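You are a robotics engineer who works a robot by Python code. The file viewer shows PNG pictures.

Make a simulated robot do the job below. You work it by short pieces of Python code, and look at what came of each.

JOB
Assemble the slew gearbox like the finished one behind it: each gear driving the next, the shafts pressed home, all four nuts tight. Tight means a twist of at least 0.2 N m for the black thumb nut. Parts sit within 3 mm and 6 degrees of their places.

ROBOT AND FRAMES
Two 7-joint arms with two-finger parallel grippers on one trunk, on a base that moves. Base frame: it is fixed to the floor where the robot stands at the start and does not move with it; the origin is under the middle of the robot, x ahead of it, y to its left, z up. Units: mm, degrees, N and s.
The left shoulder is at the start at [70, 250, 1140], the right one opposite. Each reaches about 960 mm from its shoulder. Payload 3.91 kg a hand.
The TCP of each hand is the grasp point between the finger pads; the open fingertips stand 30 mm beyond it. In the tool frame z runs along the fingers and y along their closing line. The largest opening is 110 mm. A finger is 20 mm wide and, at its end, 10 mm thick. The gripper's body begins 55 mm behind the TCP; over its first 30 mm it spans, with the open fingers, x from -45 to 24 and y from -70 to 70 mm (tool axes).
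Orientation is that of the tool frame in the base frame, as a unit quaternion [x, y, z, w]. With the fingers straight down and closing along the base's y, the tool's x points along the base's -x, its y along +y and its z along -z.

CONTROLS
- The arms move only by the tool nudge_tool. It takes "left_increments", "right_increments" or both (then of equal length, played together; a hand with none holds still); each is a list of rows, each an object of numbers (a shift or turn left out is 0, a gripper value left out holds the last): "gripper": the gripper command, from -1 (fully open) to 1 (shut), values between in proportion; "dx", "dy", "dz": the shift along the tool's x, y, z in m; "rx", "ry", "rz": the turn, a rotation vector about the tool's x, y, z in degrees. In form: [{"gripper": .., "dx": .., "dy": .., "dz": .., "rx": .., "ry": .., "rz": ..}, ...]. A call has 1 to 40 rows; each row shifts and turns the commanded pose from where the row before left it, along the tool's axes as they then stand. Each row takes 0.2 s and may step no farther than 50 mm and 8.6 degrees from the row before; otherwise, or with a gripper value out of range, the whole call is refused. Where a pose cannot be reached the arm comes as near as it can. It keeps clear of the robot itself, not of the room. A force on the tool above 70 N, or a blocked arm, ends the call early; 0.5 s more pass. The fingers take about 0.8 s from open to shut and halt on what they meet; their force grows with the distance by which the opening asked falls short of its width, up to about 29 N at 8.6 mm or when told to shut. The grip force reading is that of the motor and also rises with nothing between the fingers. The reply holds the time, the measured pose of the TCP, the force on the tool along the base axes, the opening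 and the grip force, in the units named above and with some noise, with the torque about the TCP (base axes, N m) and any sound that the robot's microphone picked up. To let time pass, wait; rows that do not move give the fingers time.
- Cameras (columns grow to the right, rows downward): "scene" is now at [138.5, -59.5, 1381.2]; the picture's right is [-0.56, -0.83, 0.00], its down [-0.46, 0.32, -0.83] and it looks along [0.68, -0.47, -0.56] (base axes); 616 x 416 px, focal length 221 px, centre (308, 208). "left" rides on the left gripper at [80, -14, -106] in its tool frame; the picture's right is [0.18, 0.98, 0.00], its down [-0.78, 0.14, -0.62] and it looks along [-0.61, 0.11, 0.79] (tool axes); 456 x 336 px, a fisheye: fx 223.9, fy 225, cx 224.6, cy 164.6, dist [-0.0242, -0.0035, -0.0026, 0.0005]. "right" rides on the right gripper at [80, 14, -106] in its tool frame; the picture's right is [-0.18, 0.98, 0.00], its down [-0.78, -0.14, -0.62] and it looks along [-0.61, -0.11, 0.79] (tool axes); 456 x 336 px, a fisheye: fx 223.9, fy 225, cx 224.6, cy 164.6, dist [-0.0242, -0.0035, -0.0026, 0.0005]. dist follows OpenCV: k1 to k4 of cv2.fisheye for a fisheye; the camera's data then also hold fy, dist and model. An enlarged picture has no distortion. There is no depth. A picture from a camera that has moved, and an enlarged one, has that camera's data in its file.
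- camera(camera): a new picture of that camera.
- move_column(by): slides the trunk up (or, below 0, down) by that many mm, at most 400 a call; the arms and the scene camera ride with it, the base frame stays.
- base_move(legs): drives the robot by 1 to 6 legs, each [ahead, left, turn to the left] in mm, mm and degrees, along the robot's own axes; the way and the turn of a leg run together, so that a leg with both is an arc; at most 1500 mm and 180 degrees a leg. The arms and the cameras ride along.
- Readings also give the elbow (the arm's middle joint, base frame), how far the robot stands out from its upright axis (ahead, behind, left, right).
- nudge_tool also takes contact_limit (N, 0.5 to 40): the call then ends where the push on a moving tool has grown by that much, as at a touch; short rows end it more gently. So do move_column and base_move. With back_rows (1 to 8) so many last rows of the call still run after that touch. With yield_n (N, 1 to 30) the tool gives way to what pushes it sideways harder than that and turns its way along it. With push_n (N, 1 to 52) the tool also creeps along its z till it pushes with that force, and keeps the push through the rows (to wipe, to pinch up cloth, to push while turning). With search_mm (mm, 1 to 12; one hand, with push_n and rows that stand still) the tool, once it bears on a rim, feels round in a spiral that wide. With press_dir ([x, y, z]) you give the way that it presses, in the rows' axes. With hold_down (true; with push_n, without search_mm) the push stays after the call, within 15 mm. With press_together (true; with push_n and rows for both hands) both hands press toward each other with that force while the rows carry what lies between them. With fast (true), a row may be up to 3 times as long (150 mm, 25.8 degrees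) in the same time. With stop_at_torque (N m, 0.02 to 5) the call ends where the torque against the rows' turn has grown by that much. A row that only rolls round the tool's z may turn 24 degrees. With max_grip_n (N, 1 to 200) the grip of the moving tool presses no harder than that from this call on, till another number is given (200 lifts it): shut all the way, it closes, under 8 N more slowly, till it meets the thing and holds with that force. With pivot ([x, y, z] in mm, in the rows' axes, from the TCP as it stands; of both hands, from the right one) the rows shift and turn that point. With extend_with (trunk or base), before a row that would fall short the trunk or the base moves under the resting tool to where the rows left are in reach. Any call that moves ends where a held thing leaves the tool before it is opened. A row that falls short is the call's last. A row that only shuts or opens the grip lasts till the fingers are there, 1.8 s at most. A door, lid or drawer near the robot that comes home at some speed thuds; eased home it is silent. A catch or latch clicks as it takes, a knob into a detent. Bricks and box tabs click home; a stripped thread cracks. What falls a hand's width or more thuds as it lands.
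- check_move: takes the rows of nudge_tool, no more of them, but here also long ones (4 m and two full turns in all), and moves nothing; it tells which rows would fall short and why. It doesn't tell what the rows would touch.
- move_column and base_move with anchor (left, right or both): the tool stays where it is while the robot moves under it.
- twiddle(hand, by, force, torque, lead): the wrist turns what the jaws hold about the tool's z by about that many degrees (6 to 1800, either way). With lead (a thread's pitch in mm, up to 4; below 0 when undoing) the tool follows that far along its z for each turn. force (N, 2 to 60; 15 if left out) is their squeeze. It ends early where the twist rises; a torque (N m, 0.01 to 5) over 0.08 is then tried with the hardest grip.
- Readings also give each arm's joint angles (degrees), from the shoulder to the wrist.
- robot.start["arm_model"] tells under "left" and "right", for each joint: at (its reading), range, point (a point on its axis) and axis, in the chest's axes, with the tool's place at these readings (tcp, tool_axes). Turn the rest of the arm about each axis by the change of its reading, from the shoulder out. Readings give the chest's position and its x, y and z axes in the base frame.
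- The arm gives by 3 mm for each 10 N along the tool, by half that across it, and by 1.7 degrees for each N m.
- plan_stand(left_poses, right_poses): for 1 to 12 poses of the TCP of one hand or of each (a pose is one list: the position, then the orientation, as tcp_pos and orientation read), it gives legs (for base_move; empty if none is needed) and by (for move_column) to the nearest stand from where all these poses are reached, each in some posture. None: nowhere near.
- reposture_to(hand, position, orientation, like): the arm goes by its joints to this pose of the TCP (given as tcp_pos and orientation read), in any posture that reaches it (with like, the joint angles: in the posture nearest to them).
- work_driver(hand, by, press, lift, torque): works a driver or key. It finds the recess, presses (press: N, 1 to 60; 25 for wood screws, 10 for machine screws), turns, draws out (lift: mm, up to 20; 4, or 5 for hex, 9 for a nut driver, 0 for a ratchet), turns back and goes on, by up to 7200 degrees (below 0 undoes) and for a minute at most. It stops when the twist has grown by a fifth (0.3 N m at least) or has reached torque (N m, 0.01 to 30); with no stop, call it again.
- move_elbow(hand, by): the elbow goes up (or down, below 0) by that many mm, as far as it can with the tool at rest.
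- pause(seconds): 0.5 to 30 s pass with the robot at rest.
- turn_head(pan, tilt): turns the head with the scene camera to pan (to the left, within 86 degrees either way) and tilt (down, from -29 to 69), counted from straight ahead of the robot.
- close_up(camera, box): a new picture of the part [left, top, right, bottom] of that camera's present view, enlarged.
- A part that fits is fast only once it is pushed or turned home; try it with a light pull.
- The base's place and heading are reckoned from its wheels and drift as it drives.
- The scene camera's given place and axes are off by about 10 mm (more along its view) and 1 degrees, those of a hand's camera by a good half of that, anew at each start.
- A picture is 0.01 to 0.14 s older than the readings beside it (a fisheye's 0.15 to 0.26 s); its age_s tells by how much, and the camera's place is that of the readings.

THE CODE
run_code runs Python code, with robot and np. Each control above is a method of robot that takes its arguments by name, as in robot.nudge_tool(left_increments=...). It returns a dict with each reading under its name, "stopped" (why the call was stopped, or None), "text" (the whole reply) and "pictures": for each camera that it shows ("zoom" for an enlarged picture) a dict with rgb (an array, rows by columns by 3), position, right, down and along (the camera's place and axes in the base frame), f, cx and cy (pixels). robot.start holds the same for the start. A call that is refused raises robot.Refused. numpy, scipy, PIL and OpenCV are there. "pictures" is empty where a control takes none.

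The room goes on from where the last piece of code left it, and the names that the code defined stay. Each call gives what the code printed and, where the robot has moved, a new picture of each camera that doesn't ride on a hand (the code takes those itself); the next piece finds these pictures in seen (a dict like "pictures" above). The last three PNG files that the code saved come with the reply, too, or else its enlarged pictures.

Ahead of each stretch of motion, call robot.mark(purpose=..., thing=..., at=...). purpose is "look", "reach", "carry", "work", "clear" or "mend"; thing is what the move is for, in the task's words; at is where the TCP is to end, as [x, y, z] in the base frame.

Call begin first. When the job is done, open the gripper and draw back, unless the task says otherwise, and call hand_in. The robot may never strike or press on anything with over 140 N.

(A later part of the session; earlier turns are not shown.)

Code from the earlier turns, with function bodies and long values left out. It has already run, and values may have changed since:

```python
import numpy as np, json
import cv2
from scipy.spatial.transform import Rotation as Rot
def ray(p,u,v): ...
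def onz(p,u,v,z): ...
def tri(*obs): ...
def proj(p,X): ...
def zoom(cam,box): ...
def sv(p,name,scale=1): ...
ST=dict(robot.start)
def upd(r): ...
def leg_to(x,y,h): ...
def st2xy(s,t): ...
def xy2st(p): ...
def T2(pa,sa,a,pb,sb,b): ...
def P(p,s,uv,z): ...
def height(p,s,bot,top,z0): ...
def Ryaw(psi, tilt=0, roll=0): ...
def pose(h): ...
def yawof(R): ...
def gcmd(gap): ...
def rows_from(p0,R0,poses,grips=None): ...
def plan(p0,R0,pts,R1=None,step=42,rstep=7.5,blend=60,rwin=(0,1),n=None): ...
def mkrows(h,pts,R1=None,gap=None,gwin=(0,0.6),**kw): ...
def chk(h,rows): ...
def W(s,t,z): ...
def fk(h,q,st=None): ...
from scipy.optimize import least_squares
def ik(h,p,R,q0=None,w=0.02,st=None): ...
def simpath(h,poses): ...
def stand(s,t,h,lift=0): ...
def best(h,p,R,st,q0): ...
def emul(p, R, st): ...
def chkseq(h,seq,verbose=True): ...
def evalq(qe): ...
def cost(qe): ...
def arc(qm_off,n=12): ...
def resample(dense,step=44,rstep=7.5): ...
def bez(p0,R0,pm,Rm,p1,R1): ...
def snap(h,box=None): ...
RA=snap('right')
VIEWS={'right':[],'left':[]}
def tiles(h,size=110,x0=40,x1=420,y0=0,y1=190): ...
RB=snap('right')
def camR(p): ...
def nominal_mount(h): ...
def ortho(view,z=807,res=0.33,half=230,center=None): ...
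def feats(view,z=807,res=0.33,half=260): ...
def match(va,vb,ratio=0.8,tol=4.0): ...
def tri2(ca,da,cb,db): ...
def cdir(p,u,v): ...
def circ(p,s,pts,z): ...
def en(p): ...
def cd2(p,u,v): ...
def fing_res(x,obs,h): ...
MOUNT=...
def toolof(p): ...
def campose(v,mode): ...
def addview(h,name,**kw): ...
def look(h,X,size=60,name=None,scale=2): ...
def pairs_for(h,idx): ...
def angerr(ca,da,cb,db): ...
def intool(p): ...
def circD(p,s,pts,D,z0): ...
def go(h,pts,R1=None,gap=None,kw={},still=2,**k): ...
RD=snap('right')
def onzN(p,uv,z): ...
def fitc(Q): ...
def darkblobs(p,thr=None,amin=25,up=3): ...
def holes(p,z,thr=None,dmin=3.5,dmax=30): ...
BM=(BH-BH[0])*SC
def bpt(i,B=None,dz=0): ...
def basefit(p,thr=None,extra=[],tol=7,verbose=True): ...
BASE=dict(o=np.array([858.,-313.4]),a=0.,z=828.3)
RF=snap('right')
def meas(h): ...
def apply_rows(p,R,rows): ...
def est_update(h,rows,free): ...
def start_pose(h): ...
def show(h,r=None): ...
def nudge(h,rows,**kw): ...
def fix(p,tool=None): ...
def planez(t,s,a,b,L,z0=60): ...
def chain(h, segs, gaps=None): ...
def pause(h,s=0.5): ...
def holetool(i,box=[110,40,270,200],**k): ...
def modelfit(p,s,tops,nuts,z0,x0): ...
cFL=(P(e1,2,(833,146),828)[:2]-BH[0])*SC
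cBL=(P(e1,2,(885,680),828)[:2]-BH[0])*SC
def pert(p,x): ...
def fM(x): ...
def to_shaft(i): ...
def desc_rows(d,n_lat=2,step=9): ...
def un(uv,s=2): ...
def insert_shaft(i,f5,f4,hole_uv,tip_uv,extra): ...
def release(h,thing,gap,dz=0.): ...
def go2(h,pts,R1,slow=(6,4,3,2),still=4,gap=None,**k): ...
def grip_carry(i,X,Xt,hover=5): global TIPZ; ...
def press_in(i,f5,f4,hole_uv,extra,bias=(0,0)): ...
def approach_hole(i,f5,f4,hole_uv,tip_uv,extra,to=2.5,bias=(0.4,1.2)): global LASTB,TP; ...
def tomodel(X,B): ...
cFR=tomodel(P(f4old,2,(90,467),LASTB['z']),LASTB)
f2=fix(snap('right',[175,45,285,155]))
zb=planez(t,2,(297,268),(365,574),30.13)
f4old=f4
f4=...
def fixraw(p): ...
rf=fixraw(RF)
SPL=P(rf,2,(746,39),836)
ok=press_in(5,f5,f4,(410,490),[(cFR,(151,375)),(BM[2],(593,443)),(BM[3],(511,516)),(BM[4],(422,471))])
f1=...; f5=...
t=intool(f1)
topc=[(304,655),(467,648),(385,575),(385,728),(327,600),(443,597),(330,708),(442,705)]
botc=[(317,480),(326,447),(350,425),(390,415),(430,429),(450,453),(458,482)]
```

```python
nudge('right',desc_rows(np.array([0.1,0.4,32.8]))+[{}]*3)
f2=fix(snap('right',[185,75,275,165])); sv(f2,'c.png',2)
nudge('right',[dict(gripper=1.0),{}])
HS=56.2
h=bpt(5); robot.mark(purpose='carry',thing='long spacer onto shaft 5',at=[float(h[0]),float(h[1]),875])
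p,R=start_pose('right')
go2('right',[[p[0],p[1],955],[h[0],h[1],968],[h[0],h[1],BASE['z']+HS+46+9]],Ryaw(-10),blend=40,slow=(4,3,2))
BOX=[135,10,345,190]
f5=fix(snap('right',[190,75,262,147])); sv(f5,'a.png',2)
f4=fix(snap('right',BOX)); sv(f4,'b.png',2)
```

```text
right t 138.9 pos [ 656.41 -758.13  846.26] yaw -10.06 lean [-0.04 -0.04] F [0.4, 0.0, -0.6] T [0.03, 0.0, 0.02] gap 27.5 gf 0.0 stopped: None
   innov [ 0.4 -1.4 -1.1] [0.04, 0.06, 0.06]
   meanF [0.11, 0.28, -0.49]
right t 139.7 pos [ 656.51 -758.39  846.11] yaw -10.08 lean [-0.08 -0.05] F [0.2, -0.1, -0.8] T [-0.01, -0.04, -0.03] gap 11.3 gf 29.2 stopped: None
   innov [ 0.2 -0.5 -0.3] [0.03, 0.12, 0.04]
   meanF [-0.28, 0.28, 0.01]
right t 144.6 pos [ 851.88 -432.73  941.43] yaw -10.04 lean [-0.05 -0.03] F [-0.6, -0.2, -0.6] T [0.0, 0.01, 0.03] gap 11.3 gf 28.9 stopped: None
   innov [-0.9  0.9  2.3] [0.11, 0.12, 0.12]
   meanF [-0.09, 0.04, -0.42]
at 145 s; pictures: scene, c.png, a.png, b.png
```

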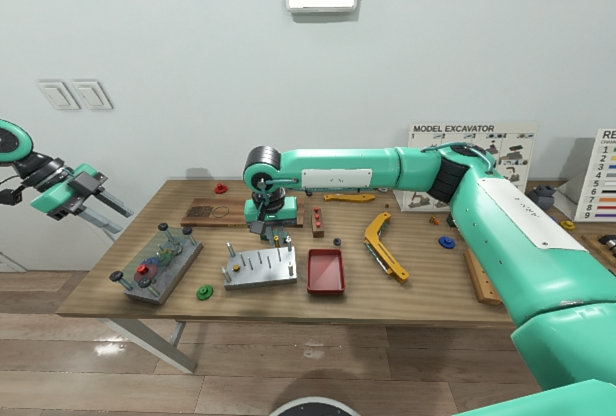

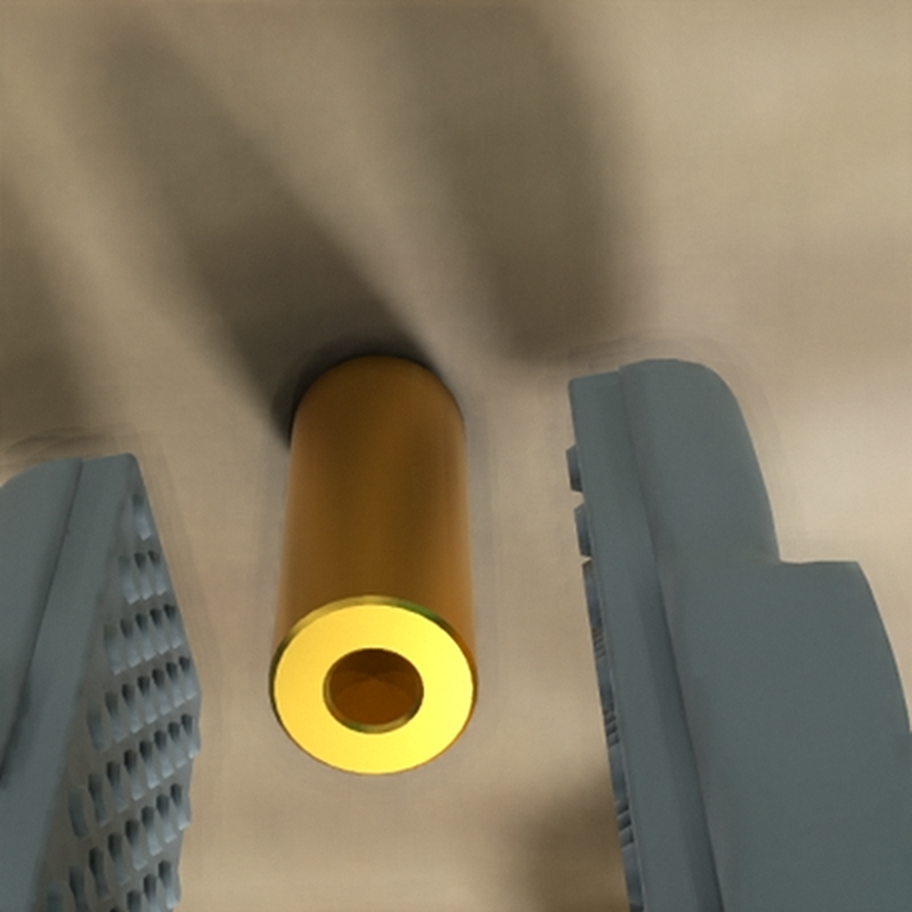

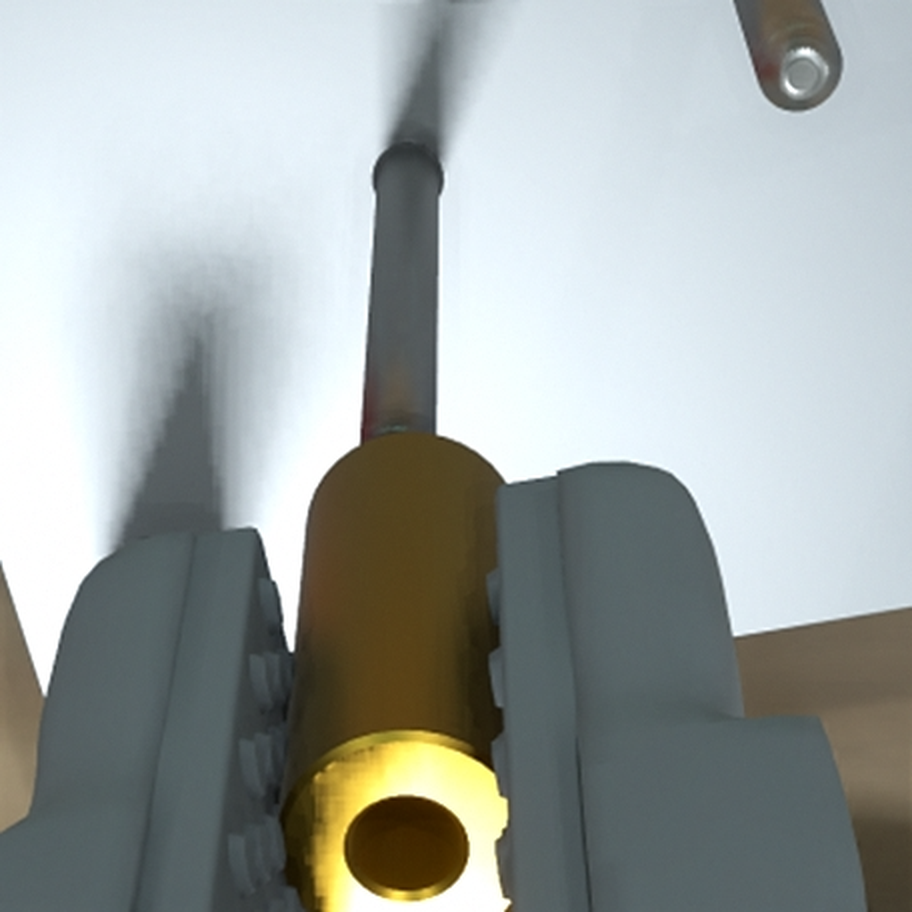

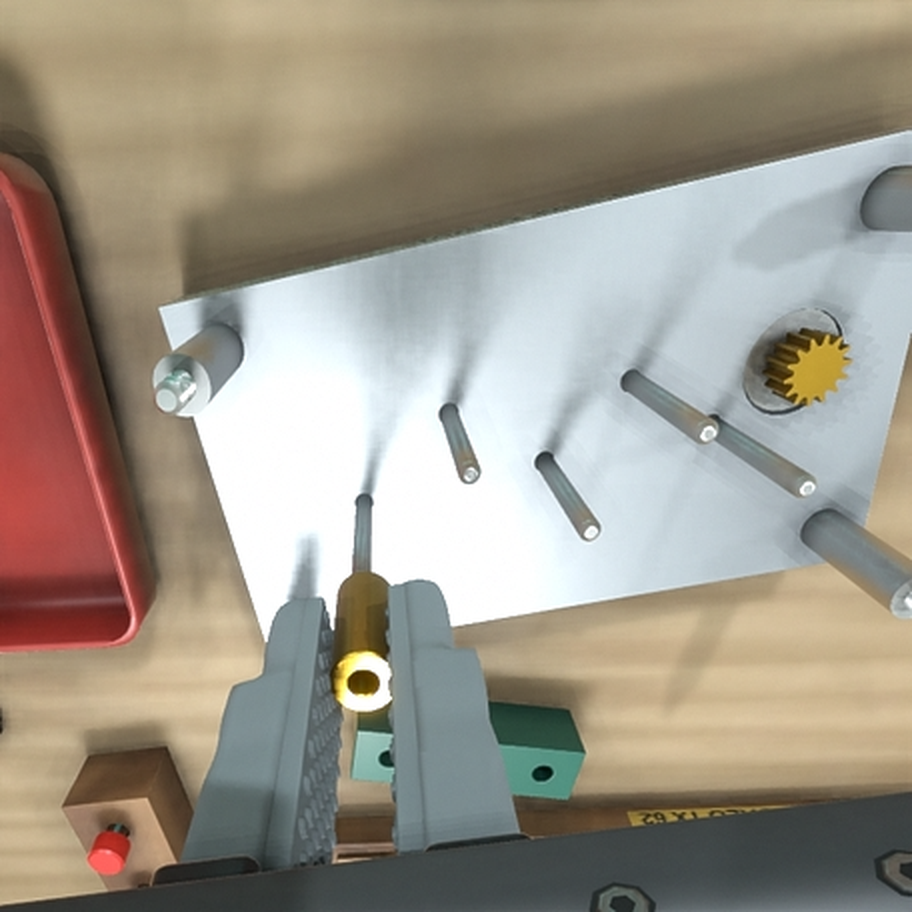

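```python
def feat(k):
    if k[0]=='t': return np.r_[BM[int(k[1])],HS]
    if k[0]=='b': return np.r_[BM[int(k[1])],0]
    return FEAT[k]
FEAT={'cFL':np.r_[cFL,0],'cFR':np.r_[cFR,0],'cBL':np.r_[cBL,0],'mot':np.r_[0,0,13.5]}
def fitbase(f,pts,s=2,verbose=True,tiltw=1/0.25):
    # f: fixed picture; pts: {feature:(u,v)}; returns (Rb,ob): model->world in this picture's frame
    M=np.array([feat(k) for k in pts]); U=np.array([un(uv,s) for uv in pts.values()])
    def T(x): return Rot.from_rotvec(np.radians([x[4],x[5],0]))*Rot.from_euler('z',x[3],degrees=True),x[:3]
    def res(x):
        Rb,ob=T(x); Xw=Rb.apply(M)+ob; return np.r_[((proj(f,Xw)-U)/0.5).ravel(),tiltw*x[4:6],0.2*(x[2]-BASE['z']),0.3*(x[3]-np.degrees(BASE['a']))]
    s_=least_squares(res,np.r_[BASE['o'],BASE['z'],np.degrees(BASE['a']),0,0],loss='soft_l1',f_scale=1.5)
    if verbose:
        with np.printoptions(precision=2): print('base',s_.x,'px res',np.round(np.linalg.norm(s_.fun[:-4].reshape(-1,2),axis=1)*0.5*s,1))
    return T(s_.x)
def model_in_tool(h,T,X):
    p,R=start_pose(h); return R.inv().apply(T[0].apply(X)+T[1]-p)
def track(f0,f1,pts,s=2,win=21):
    g0=cv2.cvtColor(f0['rgb'],cv2.COLOR_RGB2GRAY).astype(np.float32); g1=cv2.cvtColor(f1['rgb'],cv2.COLOR_RGB2GRAY).astype(np.float32)
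    U=2; g0=cv2.resize(g0,None,fx=U,fy=U,interpolation=cv2.INTER_CUBIC); g1=cv2.resize(g1,None,fx=U,fy=U,interpolation=cv2.INTER_CUBIC); out={}
    for k,uv in pts.items():
        pr=proj(f1,TRK[0].apply(feat(k))+TRK[1])[0]*U+(U-1)/2; c0=un(uv,s)*U+(U-1)/2
        w=13; S=22
        if not (w+S<pr[0]<g1.shape[1]-w-S and w+S<pr[1]<g1.shape[0]-w-S): continue
        tp=cv2.getRectSubPix(g0,(2*w+1,2*w+1),tuple(map(float,c0))); ar=cv2.getRectSubPix(g1,(2*(w+S)+1,2*(w+S)+1),tuple(map(float,pr)))
        m=cv2.matchTemplate(ar,tp,cv2.TM_CCOEFF_NORMED); j,i=np.unravel_index(m.argmax(),m.shape)
        if m[j,i]<0.7 or min(i,j)==0 or max(i,j)==2*S: continue
        di=(m[j,i-1]-m[j,i+1])/(2*(m[j,i-1]-2*m[j,i]+m[j,i+1])); dj=(m[j-1,i]-m[j+1,i])/(2*(m[j-1,i]-2*m[j,i]+m[j+1,i]))
        q=pr+[i+di-S,j+dj-S]; out[k]=tuple(((q+.5)/U)*s-.5)
    return out
pts={'cFR':(159,306),'b5':(364,501),'b4':(448,412),'b3':(544,461),'b2':(631,381),'t4':(471,474),'t3':(591,532),'t2':(709,432),'t1':(807,487),'mot':(820,369)}
TRK=fitbase(f4,pts)
with np.printoptions(precision=2):
    tg=model_in_tool('right',TRK,feat('t5')); print('shaft top in tool',tg,'foot',model_in_tool('right',TRK,feat('b5')))
    t=intool(f5); print('direct t4',P(t,2,(802,73),model_in_tool('right',TRK,feat('t4'))[2]),model_in_tool('right',TRK,feat('t4')),'direct b5',P(t,2,(408,179),model_in_tool('right',TRK,feat('b5'))[2]))
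    t=intool(f2); top=circD(t,2,[(269,692),(479,688),(372,595),(373,775),(300,625),(447,622)],13,11); print('top before',top,'bottom before',circ(t,2,[(290,435),(310,383),(375,355),(440,378),(465,425)],top[2]+35))
    t=intool(f5); print('top now',P(t,2,(406,847),top[2]-.5),'bottom now',circ(t,2,[(309,518),(333,466),(400,433),(465,448),(497,480)],top[2]+35))
```

```text
base [ 856.74 -313.49  828.54    0.38    0.19   -0.1 ] px res [0.9 0.9 1.  1.3 2.3 0.5 0.7 0.6 0.8 2.7]
shaft top in tool [-0.41 -0.99 57.09] foot [ -0.51  -0.76 113.28]
direct t4 [19.56 26.55 57.01] [19.63 26.53 57.01] direct b5 [ -0.87  -0.89 113.28]
top before [ 0.22  0.07 11.35] bottom before (array([0.21, 0.08]), np.float64(13.211033288747403))
top now [ 0.39 -0.01 10.85] bottom now (array([ 0.52, -0.03]), np.float64(12.162843684291602))
at 145 s; pictures: none, as the robot has not moved
```

```python
def servo(h,f4,pts,target,held,gap_to,bias=(0,0),box=None,axis=None):
    # move so that the model point 'target' lies gap_to beyond the held point, along the vertical; then measure again
    global TRK
    tg=model_in_tool(h,TRK,target); dn=start_pose(h)[1].inv().apply(TRK[0].apply([0,0,-1.]))
    d=tg-held-dn*gap_to; ax=d@dn; lat=d-ax*dn+np.r_[bias,0]; n=2 if ax<14 else 3
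    rows=[dict(zip(('dx','dy','dz'),map(float,((lat if i==0 else 0)+dn*ax/n)/1000))) for i in range(n)]+[{}]*3
    nudge(h,rows)
    return remeasure(h,f4,pts,target,held,box)
def remeasure(h,f4,pts,target,held,box=None):
    global TRK
    f=fix(snap(h,box or BOX)); sv(f,'b.png',2); q=track(f4,f,pts); TRK=fitbase(f,q)
    tg=model_in_tool(h,TRK,target); dn=start_pose(h)[1].inv().apply(TRK[0].apply([0,0,-1.])); d=tg-held; ax=d@dn; lat=d-ax*dn
    print('tracked',list(q),'lateral',np.round(lat,2),'gap %.1f'%ax)
    return f,q,lat,ax,dn
def lower(h,lat,dn,steps,limit=5):
    p=start_pose(h)[0]
    rows=[dict(zip(('dx','dy','dz'),map(float,((lat if i==0 else 0)+dn*s_)/1000))) for i,s_ in enumerate(steps)]
    r=nudge(h,rows,contact_limit=limit); print('went down %.1f of %.1f'%(p[2]-start_pose(h)[0][2],sum(steps))); return r
HELD=np.array([0.3,0,46.8])
f4,pts,lat,ax,dn=servo('right',f4,pts,feat('t5'),HELD,2.5,bias=(0,1.4))
```

```text
right t 145.7 pos [ 852.42 -432.63  933.16] yaw -10.08 lean [-0.08 -0.05] F [0.7, -0.7, -1.1] T [-0.01, 0.0, 0.02] gap 11.3 gf 29.4 stopped: None
   innov [-0.4 -0.3 -1. ] [0.09, 0.08, 0.1]
   meanF [0.14, -0.42, -0.56]
base [ 857.75 -312.81  829.47    0.31    0.14   -0.08] px res [0.8 1.2 1.2 1.1 2.2 0.6 0.8 0.9 0.7 2.5]
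tracked ['cFR', 'b5', 'b4', 'b3', 'b2', 't4', 't3', 't2', 't1', 'mot'] lateral [-0.9 -0.3 -0. ] gap 1.0
at 146 s; pictures: scene, b.png
```

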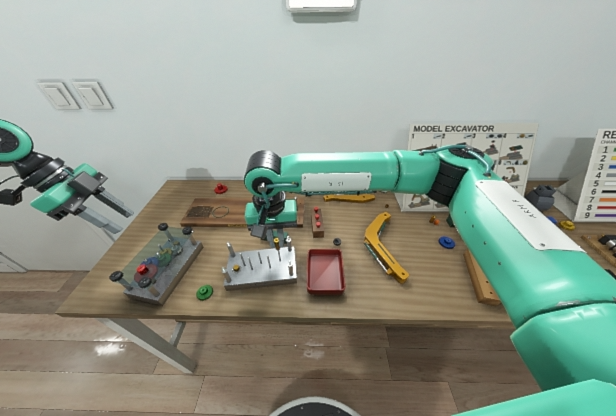

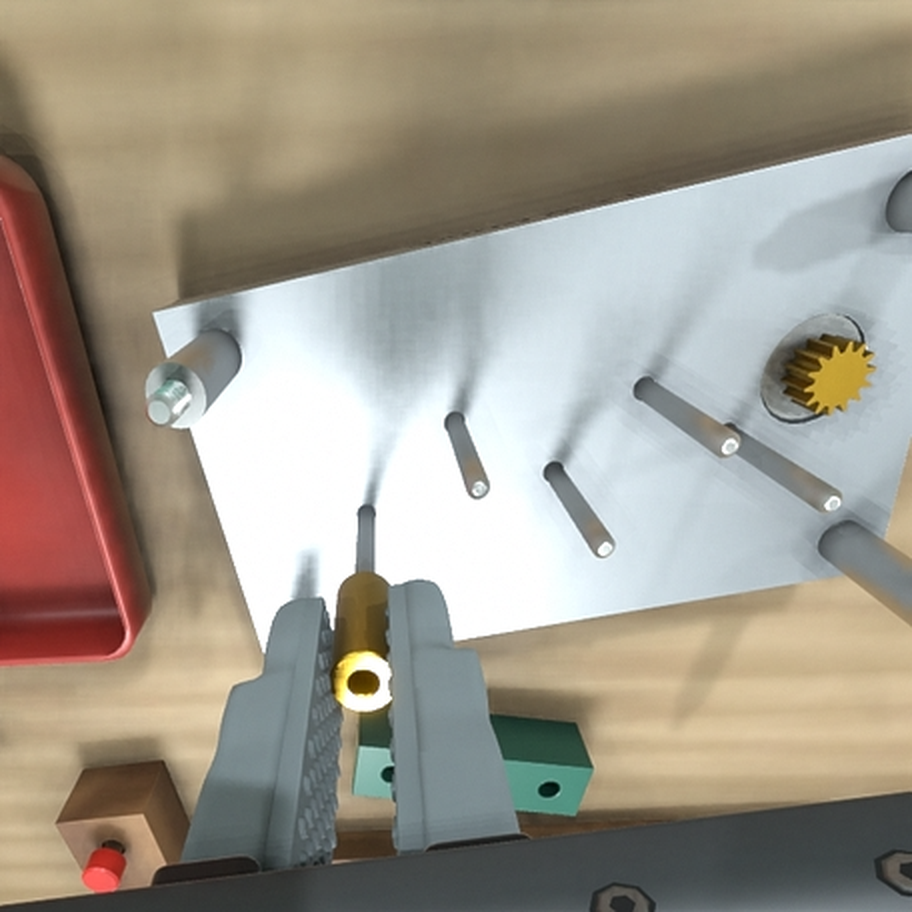

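```python
r=lower('right',lat,dn,[0,2,2,3,5,5,5,5,5,5,5,5,4,3,2,2],limit=7)
f5=fix(snap('right',[170,70,280,180])); sv(f5,'a.png',2)
```

```text
right t 149.2 pos [ 852.21 -433.79  876.72] yaw -10.08 lean [-0.15 -0.06] F [-3.9, 0.5, 3.4] T [0.01, 0.07, 0.01] gap 11.3 gf 29.0 stopped: None
   innov [-1.4 -1.   1.8] [0.05, 0.2, 0.01]
went down 56.4 of 58.0
at 149 s; pictures: scene, a.png
```

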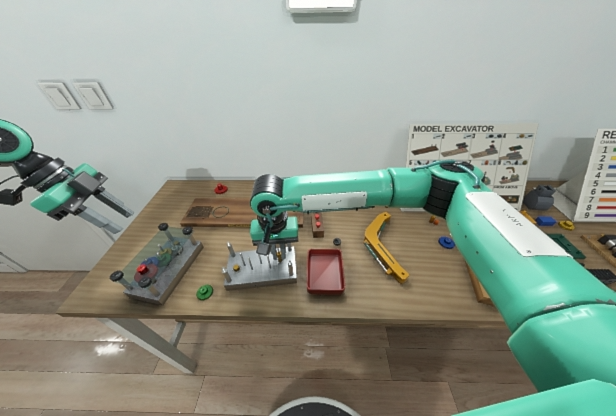

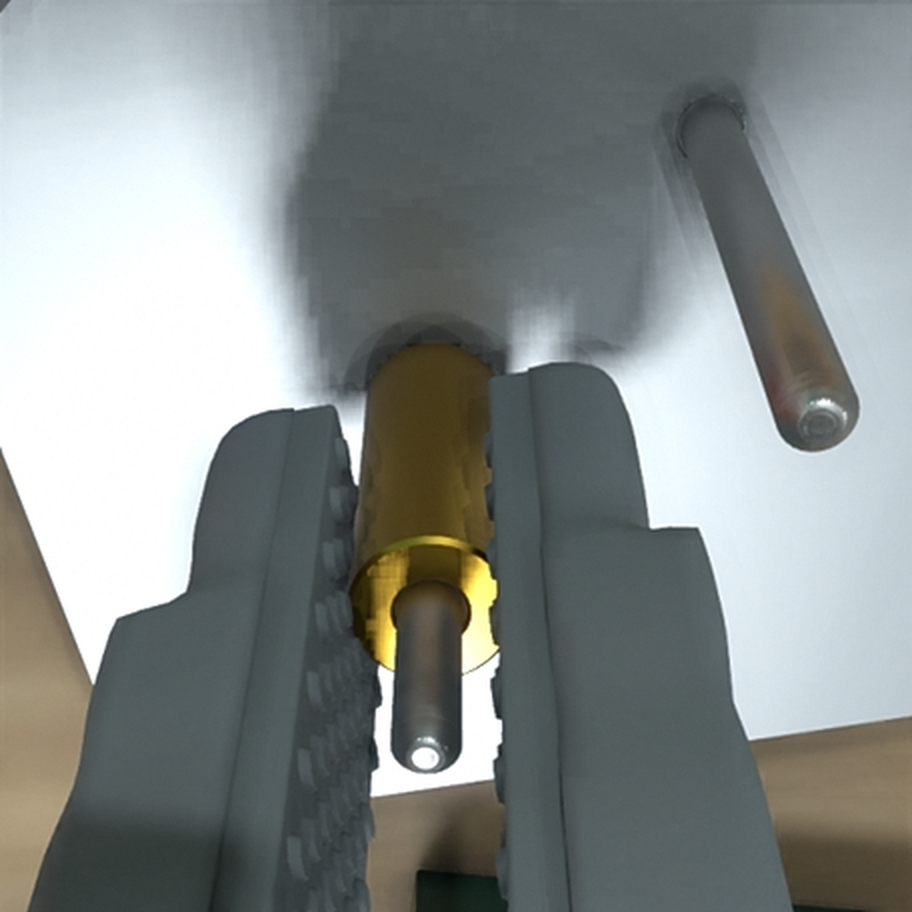

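```python
vd=VIEWS['right'][3]; rd=fixraw(RD); print('beacon',P(rd,2,(371,273),812),'blue',P(rd,2,(321,172),817),'small',P(rd,2,(590,318),809))
rb_=fixraw(RB); print('from B: spacer',P(rb_,2,(750,51),827),'beacon',P(rb_,2,(719,43),818),'blue', P(fixraw(RA),2,(691,137),817))
sc=zoom('scene',[415,198,475,238]); sv(sc,'b.png',1.5)
print(xy2st(P(rd,2,(590,318),809)))
```

```text
beacon [ 867.3 -973.4  812. ] blue [ 789.5 -949.8  817. ] small [ 994.5 -860.9  809. ]
from B: spacer [ 883.8 -968.9  827. ] beacon [ 870.8 -981.   818. ] blue [ 784.5 -952.1  817. ]
[922.5 401.6]
at 149 s; pictures: b.png
```

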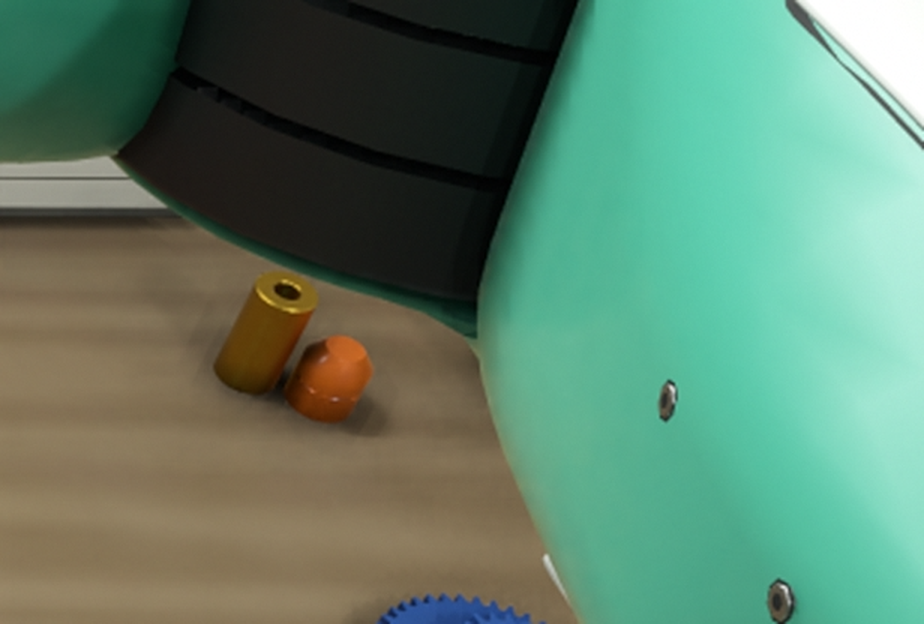

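```python
release('right','long spacer',22)
SPM=np.array([887,-966.])
robot.mark(purpose='reach',thing='middle brass spacer',at=[887,-966,848])
p,R=start_pose('right')
go2('right',[[p[0],p[1],955],[SPM[0],SPM[1],945],[SPM[0],SPM[1],878]],Ryaw(-14),gap=24,gwin=(0.3,0.7),blend=35,rwin=(0.2,0.8))
f1=fix(snap('right',[175,55,265,145])); sv(f1,'a.png',2)
s8=zoom('scene',[222,238,302,288]); sv(s8,'b.png',1.3); print(ST['right_joint angles'])
```

```text
right t 150.6 pos [ 852.41 -433.37  877.06] yaw -10.09 lean [-0.13 -0.1 ] F [-0.3, -0.6, 0.4] T [-0.01, 0.0, 0.0] gap 22.1 gf 0.0 stopped: None
   innov [0.4 0.8 0.7] [0.11, -0.08, 0.02]
   meanF [-0.27, -0.05, 0.13]
right t 156.5 pos [ 891.32 -965.39  875.61] yaw -13.93 lean [0.1  0.07] F [-0.4, -0.1, 0.2] T [0.05, -0.01, 0.02] gap 23.2 gf 0.1 stopped: None
   innov [ 5.1  0.7 -2.8] [-0.26, -0.22, -0.19]
   meanF [-0.01, -0.05, -0.05]
[79.4, 65.8, -85.6, 82.0, -93.5, 83.6, -155.6]
at 157 s; pictures: scene, a.png, b.png
```

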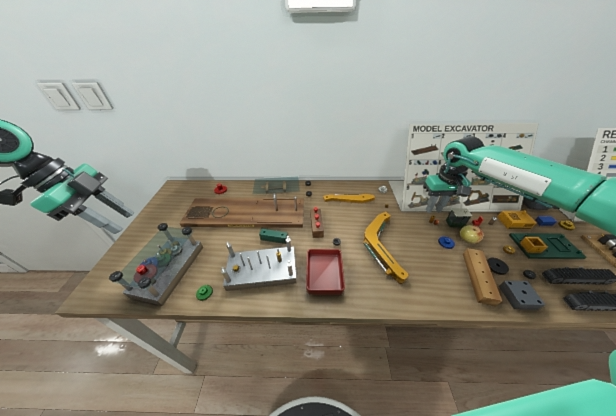

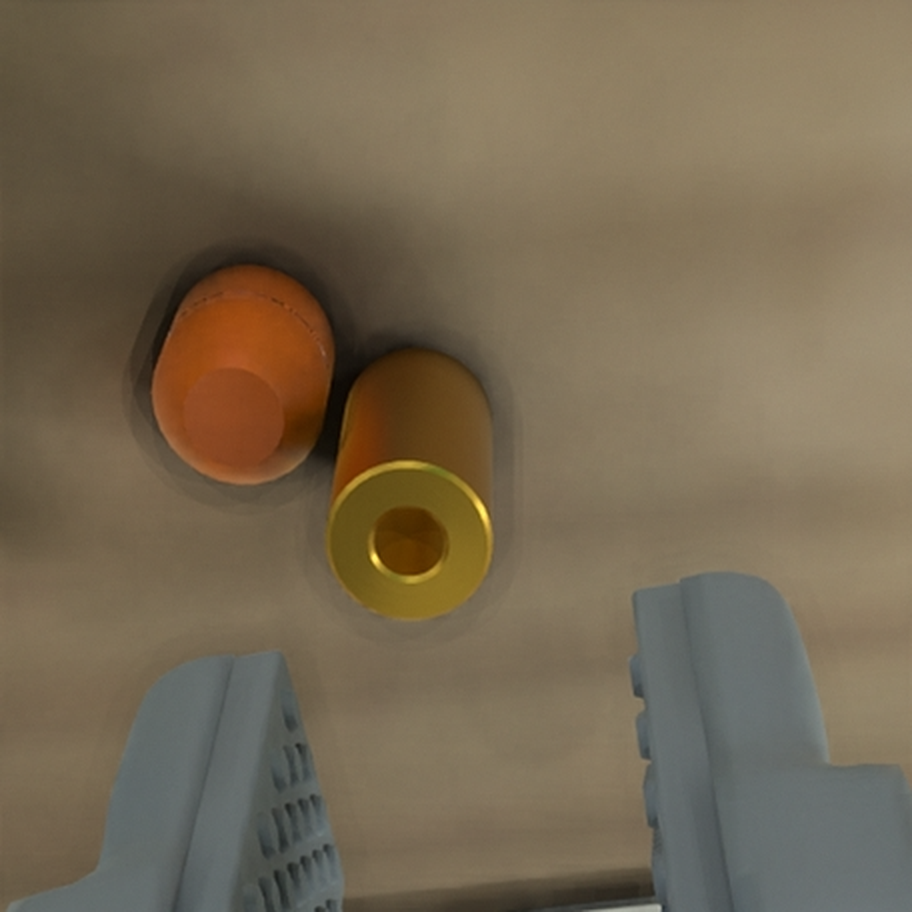

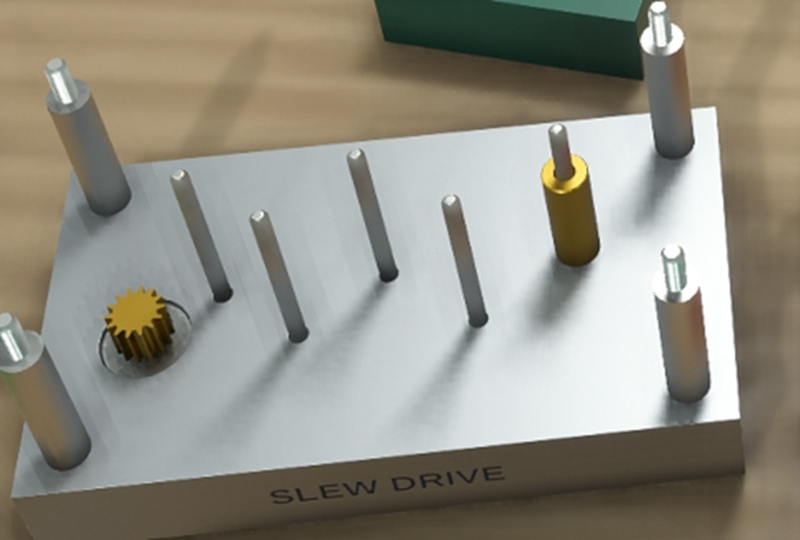

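```python
t=intool(f1)
with np.printoptions(precision=2):
    top=circD(t,2,[(327,543),(494,537),(412,459),(410,620),(352,484),(470,482),(352,598),(468,597)],13,48); print('top',top)
    for L in (25,26,27): print('bot',L,circ(t,2,[(343,420),(362,375),(418,349),(470,370),(492,415)],top[2]+L))
    zt=top[2]+26.5
    print('beacon foot',circ(t,2,[(172,322),(195,285),(248,264),(300,283),(330,325)],zt))
    for hgt in (14,16,18,20): print('beacon top',hgt,circ(t,2,[(183,417),(283,415),(233,368),(233,466)],zt-hgt),'shoulder',circ(t,2,[(152,395),(170,448),(240,485),(310,450),(330,400)],zt-hgt+5))
```

```text
top [ 8.54 -4.1  48.11]
bot 25 (array([ 8.63, -4.25]), np.float64(13.049528222107195))
bot 26 (array([ 8.28, -4.35]), np.float64(13.125177209006358))
bot 27 (array([ 7.93, -4.45]), np.float64(13.200826195905519))
beacon foot (array([ 17.01, -17.11]), np.float64(14.1615296833613))
beacon top 14 (array([ 16.23, -17.57]), np.float64(8.044913672704164)) shoulder (array([ 16.05, -17.62]), np.float64(14.651161595321453))
beacon top 16 (array([ 16.88, -17.18]), np.float64(7.9443528996834125)) shoulder (array([ 16.69, -17.24]), np.float64(14.473572867290773))
beacon top 18 (array([ 17.54, -16.78]), np.float64(7.843792126662508)) shoulder (array([ 17.33, -16.86]), np.float64(14.295984139260002))
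beacon top 20 (array([ 18.2 , -16.39]), np.float64(7.743231353641444)) shoulder (array([ 17.97, -16.48]), np.float64(14.118395411229082))
at 157 s; pictures: none, as the robot has not moved
```

```python
nudge('right',desc_rows(np.array([8.3,-4.1,25.0]),step=7)+[{}]*3,contact_limit=4)
f2=fix(snap('right',[175,75,265,165])); sv(f2,'a.png',2)
```

```text
right t 158.5 pos [ 881.72 -966.44  851.11] yaw -13.88 lean [0.15 0.13] F [-0.8, 0.3, -0.2] T [-0.03, -0.04, 0.02] gap 23.2 gf 0.1 stopped: None
   innov [-1.2  1.8  1. ] [-0.21, -0.11, -0.17]
   meanF [-0.02, -0.09, -0.01]
at 159 s; pictures: scene, a.png
```

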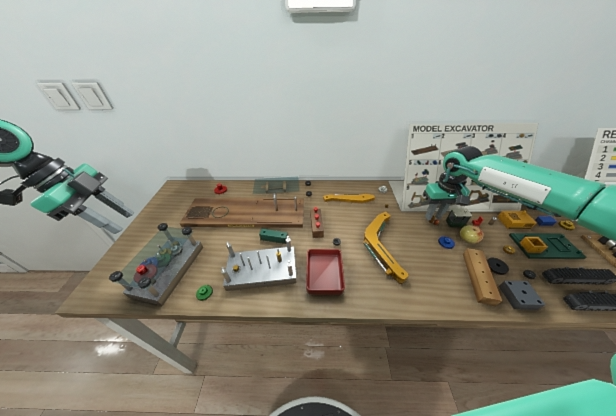

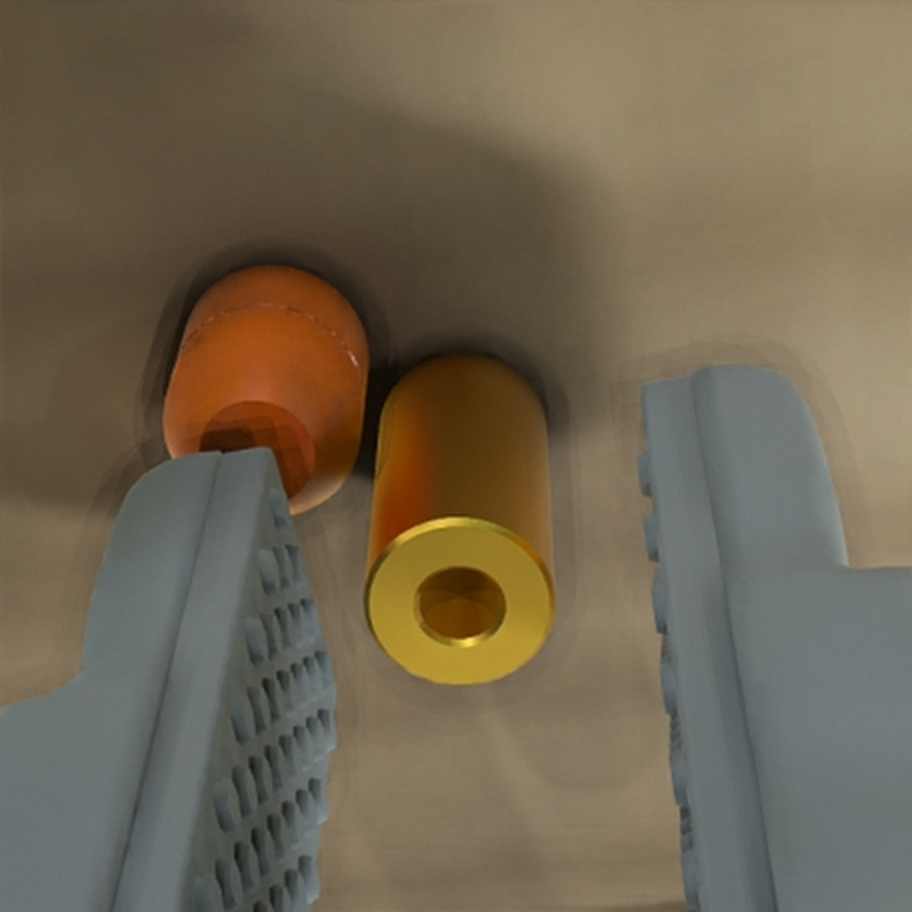

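```python
t=intool(f2)
with np.printoptions(precision=2):
    top=circD(t,2,[(364,606),(555,600),(461,515),(459,686),(392,541),(528,540),(395,663),(525,661)],13,23); print('top',top)
    for L in (25,26,27): print('bot',L,circ(t,2,[(378,430),(398,383),(462,354),(522,378),(547,425)],top[2]+L))
    zt=top[2]+26
    print('beacon foot',circ(t,2,[(185,330),(210,287),(272,264),(332,285),(367,335)],zt))
    for hgt in (14,16,18): print('beacon top',hgt,circ(t,2,[(199,450),(220,413),(256,401),(295,416),(315,455),(303,488)],zt-hgt))
```

```text
top [-1.16 -1.67 24.68]
bot 25 (array([-0.88, -1.72]), np.float64(12.970307960535711))
bot 26 (array([-1.35, -1.82]), np.float64(13.057314674792604))
bot 27 (array([-1.81, -1.93]), np.float64(13.144321389049502))
beacon foot (array([  7.51, -14.38]), np.float64(14.032133804652018))
beacon top 14 (array([  6.28, -14.91]), np.float64(8.076589173473025))
beacon top 16 (array([  7.2 , -14.49]), np.float64(7.957879081708374))
beacon top 18 (array([  8.12, -14.07]), np.float64(7.839168989943804))
at 159 s; pictures: none, as the robot has not moved
```

```python
nudge('right',[dict(dx=-0.0012,dy=-0.0017,dz=0.0023),{},{}])
f2=fix(snap('right',[175,75,265,165])); sv(f2,'c.png',2)
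nudge('right',[dict(gripper=1.0),{}])
h=bpt(4); robot.mark(purpose='carry',thing='middle spacer onto shaft 4',at=[float(h[0]),float(h[1]),877])
p,R=start_pose('right')
go2('right',[[p[0]-4,p[1]+2,950],[h[0],h[1],970],[h[0]+1,h[1],BASE['z']+HS+48+7]],Ryaw(-10),blend=40,slow=(4,3,2))
f5=fix(snap('right',[190,75,262,147])); sv(f5,'a.png',2)
f4=fix(snap('right',BOX)); sv(f4,'b.png',2)
```

```text
right t 159.2 pos [ 882.23 -968.14  848.67] yaw -13.87 lean [0.19 0.17] F [-0.6, 0.4, -0.7] T [0.01, -0.01, -0.04] gap 23.2 gf 0.0 stopped: None
   innov [-0.5  0.5 -0.3] [-0.13, -0.08, -0.02]
   meanF [0.6, -0.22, 0.11]
right t 160.0 pos [ 882.05 -968.08  848.54] yaw -13.86 lean [0.19 0.22] F [1.6, 0.3, 0.7] T [0.01, -0.02, -0.02] gap 11.8 gf 28.5 stopped: None
   innov [-0.4  0.1 -0.3] [-0.13, 0.04, -0.01]
   meanF [0.23, 0.14, 0.08]
right t 165.9 pos [ 839.01 -402.99  938.36] yaw -10.09 lean [-0.02 -0.07] F [0.2, -0.3, -0.5] T [0.03, 0.04, 0.02] gap 11.8 gf 29.2 stopped: None
   innov [ 0.2 -0.3 -2.3] [0.21, 0.03, 0.25]
   meanF [-0.06, 0.05, -0.21]
at 166 s; pictures: scene, c.png, a.png, b.png
```

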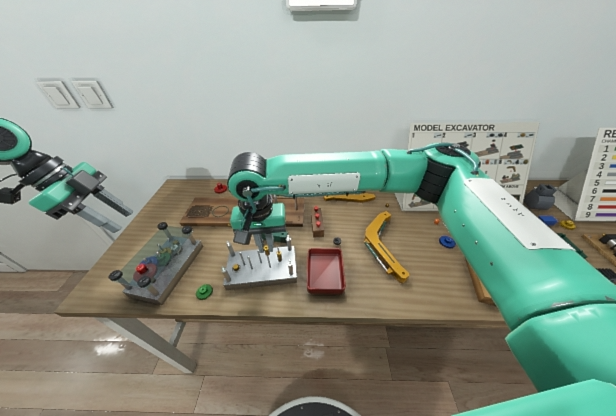

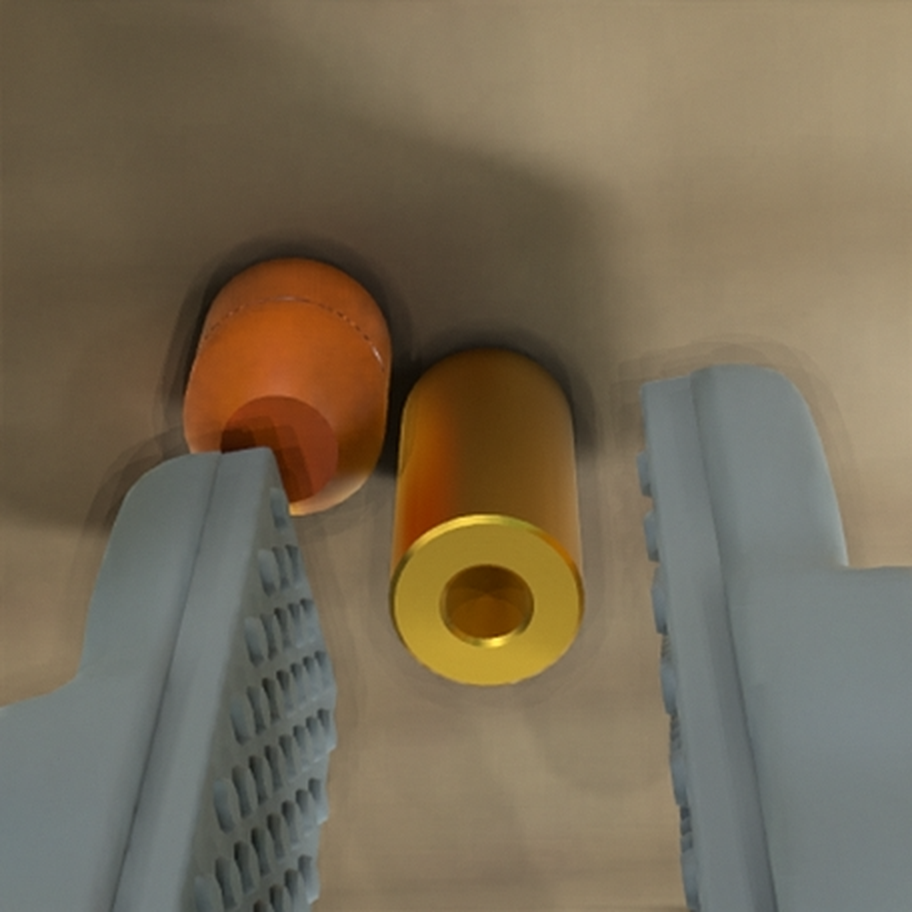

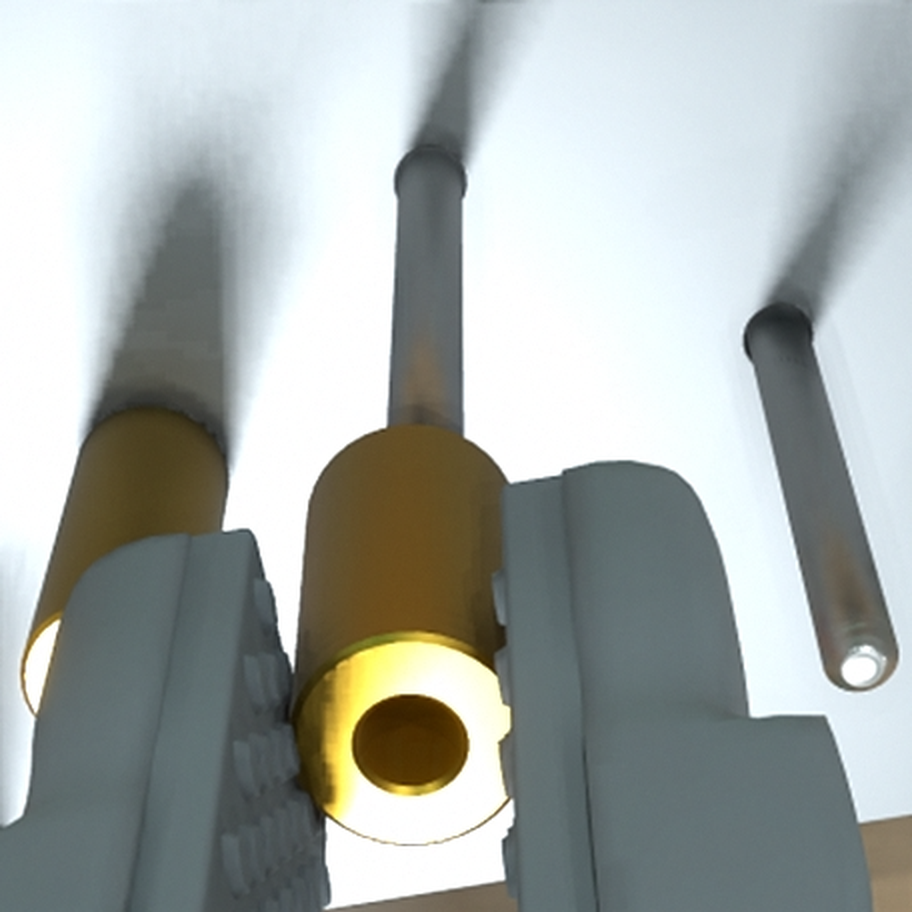

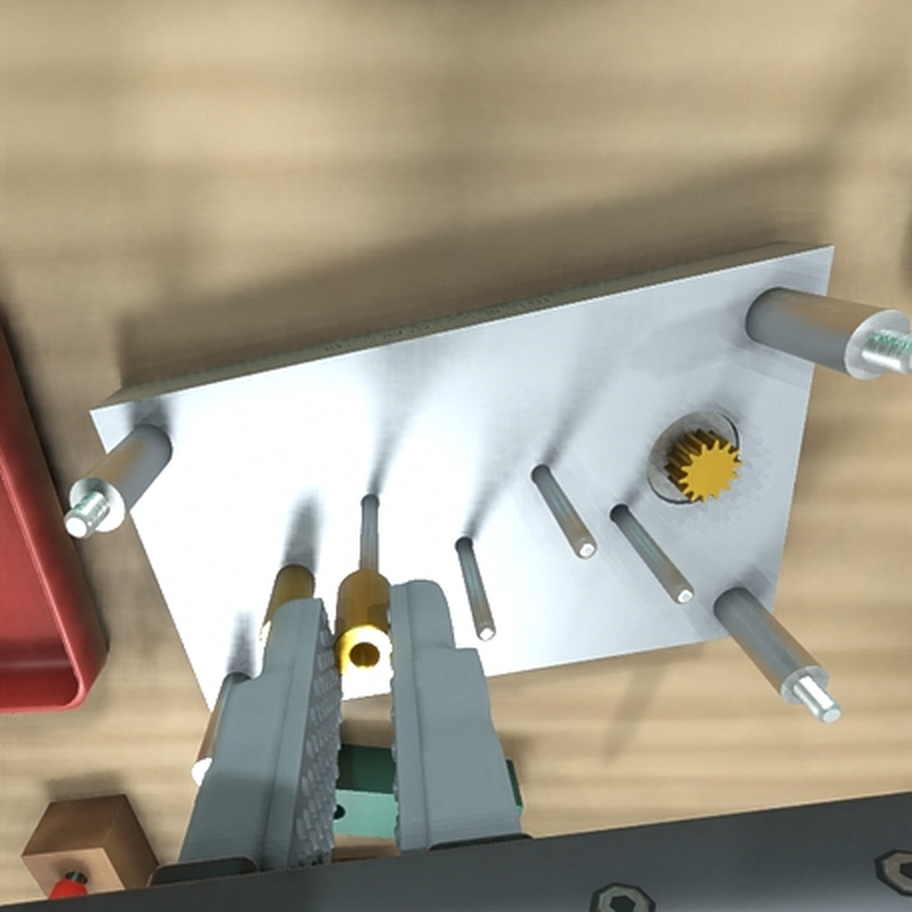

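```python
with np.printoptions(precision=2):
    t=intool(f2); top=circD(t,2,[(389,606),(585,600),(488,513),(486,688),(419,539),(556,539),(421,664),(553,661)],13,22); print('top before',top,'bottom before',circ(t,2,[(400,428),(421,379),(487,347),(548,372),(574,420)],top[2]+25.5))
    t=intool(f5); print('top now',P(t,2,(410,744),top[2]-.5),'bottom now',P(t,2,(417,424),top[2]+25.5)-[6.5,0,0])
pts={'cFR':(89,410),'cFL':(834,246),'b4':(370,501),'b3':(464,545),'b2':(541,473),'b1':(619,513),'t3':(486,633),'t2':(587,549),'t1':(685,596)}
TRK=fitbase(f4,pts); print(np.round(model_in_tool('right',TRK,feat('t4')),2))
KEEP={'m4':(f4,TRK)}
```

```text
top before [-0.15  0.39 22.33] bottom before (array([-0.02,  0.37]), np.float64(13.142709433074593))
top now [-0.14  0.02 21.83] bottom now [-0.17  1.47 47.83]
base [ 858.65 -312.52  829.62    0.17    0.01   -0.21] px res [1.5 0.9 1.7 0.6 1.  0.7 1.  0.7 0.5]
[ 0.6  1.  52.6]
at 166 s; pictures: none, as the robot has not moved
```

```python
HELD=np.array([-0.1,0,48.3])
f4,pts,lat,ax,dn=servo('right',f4,pts,feat('t4'),HELD,3,bias=(0,1.3))
if np.linalg.norm(lat)<2 and ax>0.3:
    r=lower('right',lat,dn,[max(0,ax-1),2,2,3,5,5,5,5,5,5,5,5,4,3,2,1.5],limit=7)
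f5=fix(snap('right',[170,70,280,180])); sv(f5,'a.png',2)
```

```text
right t 166.9 pos [ 838.18 -400.95  936.38] yaw -10.14 lean [-0.05 -0.13] F [0.4, -0.5, -0.3] T [-0.01, 0.01, -0.01] gap 11.8 gf 29.2 stopped: None
   innov [-1.1 -0.6 -1.3] [0.18, 0.05, 0.14]
   meanF [0.02, 0.17, -0.29]
base [ 858.72 -312.5   828.41    0.1    -0.07   -0.22] px res [1.7 0.9 1.7 0.6 1.  0.7 1.2 0.6 0.7]
tracked ['cFR', 'cFL', 'b4', 'b3', 'b2', 'b1', 't3', 't2', 't1'] lateral [-0.4 -0.7 -0. ] gap 3.4
right t 170.9 pos [ 837.6  -402.43  878.6 ] yaw -10.27 lean [-0.21 -0.19] F [-2.1, 0.5, 0.7] T [0.03, 0.1, -0.02] gap 11.8 gf 29.1 stopped: stopped in row 16 (right hand): the force on the tool changed by as much as was asked; the commanded pose now lies on the row's line, as far along as the tool got
   >> ["stopped in row 16 (right hand): the force on the tool changed by as much as was asked; the commanded pose now lies on the row's line, as far along as the tool got"]
went down 57.8 of 59.9
at 171 s; pictures: scene, b.png, a.png
```

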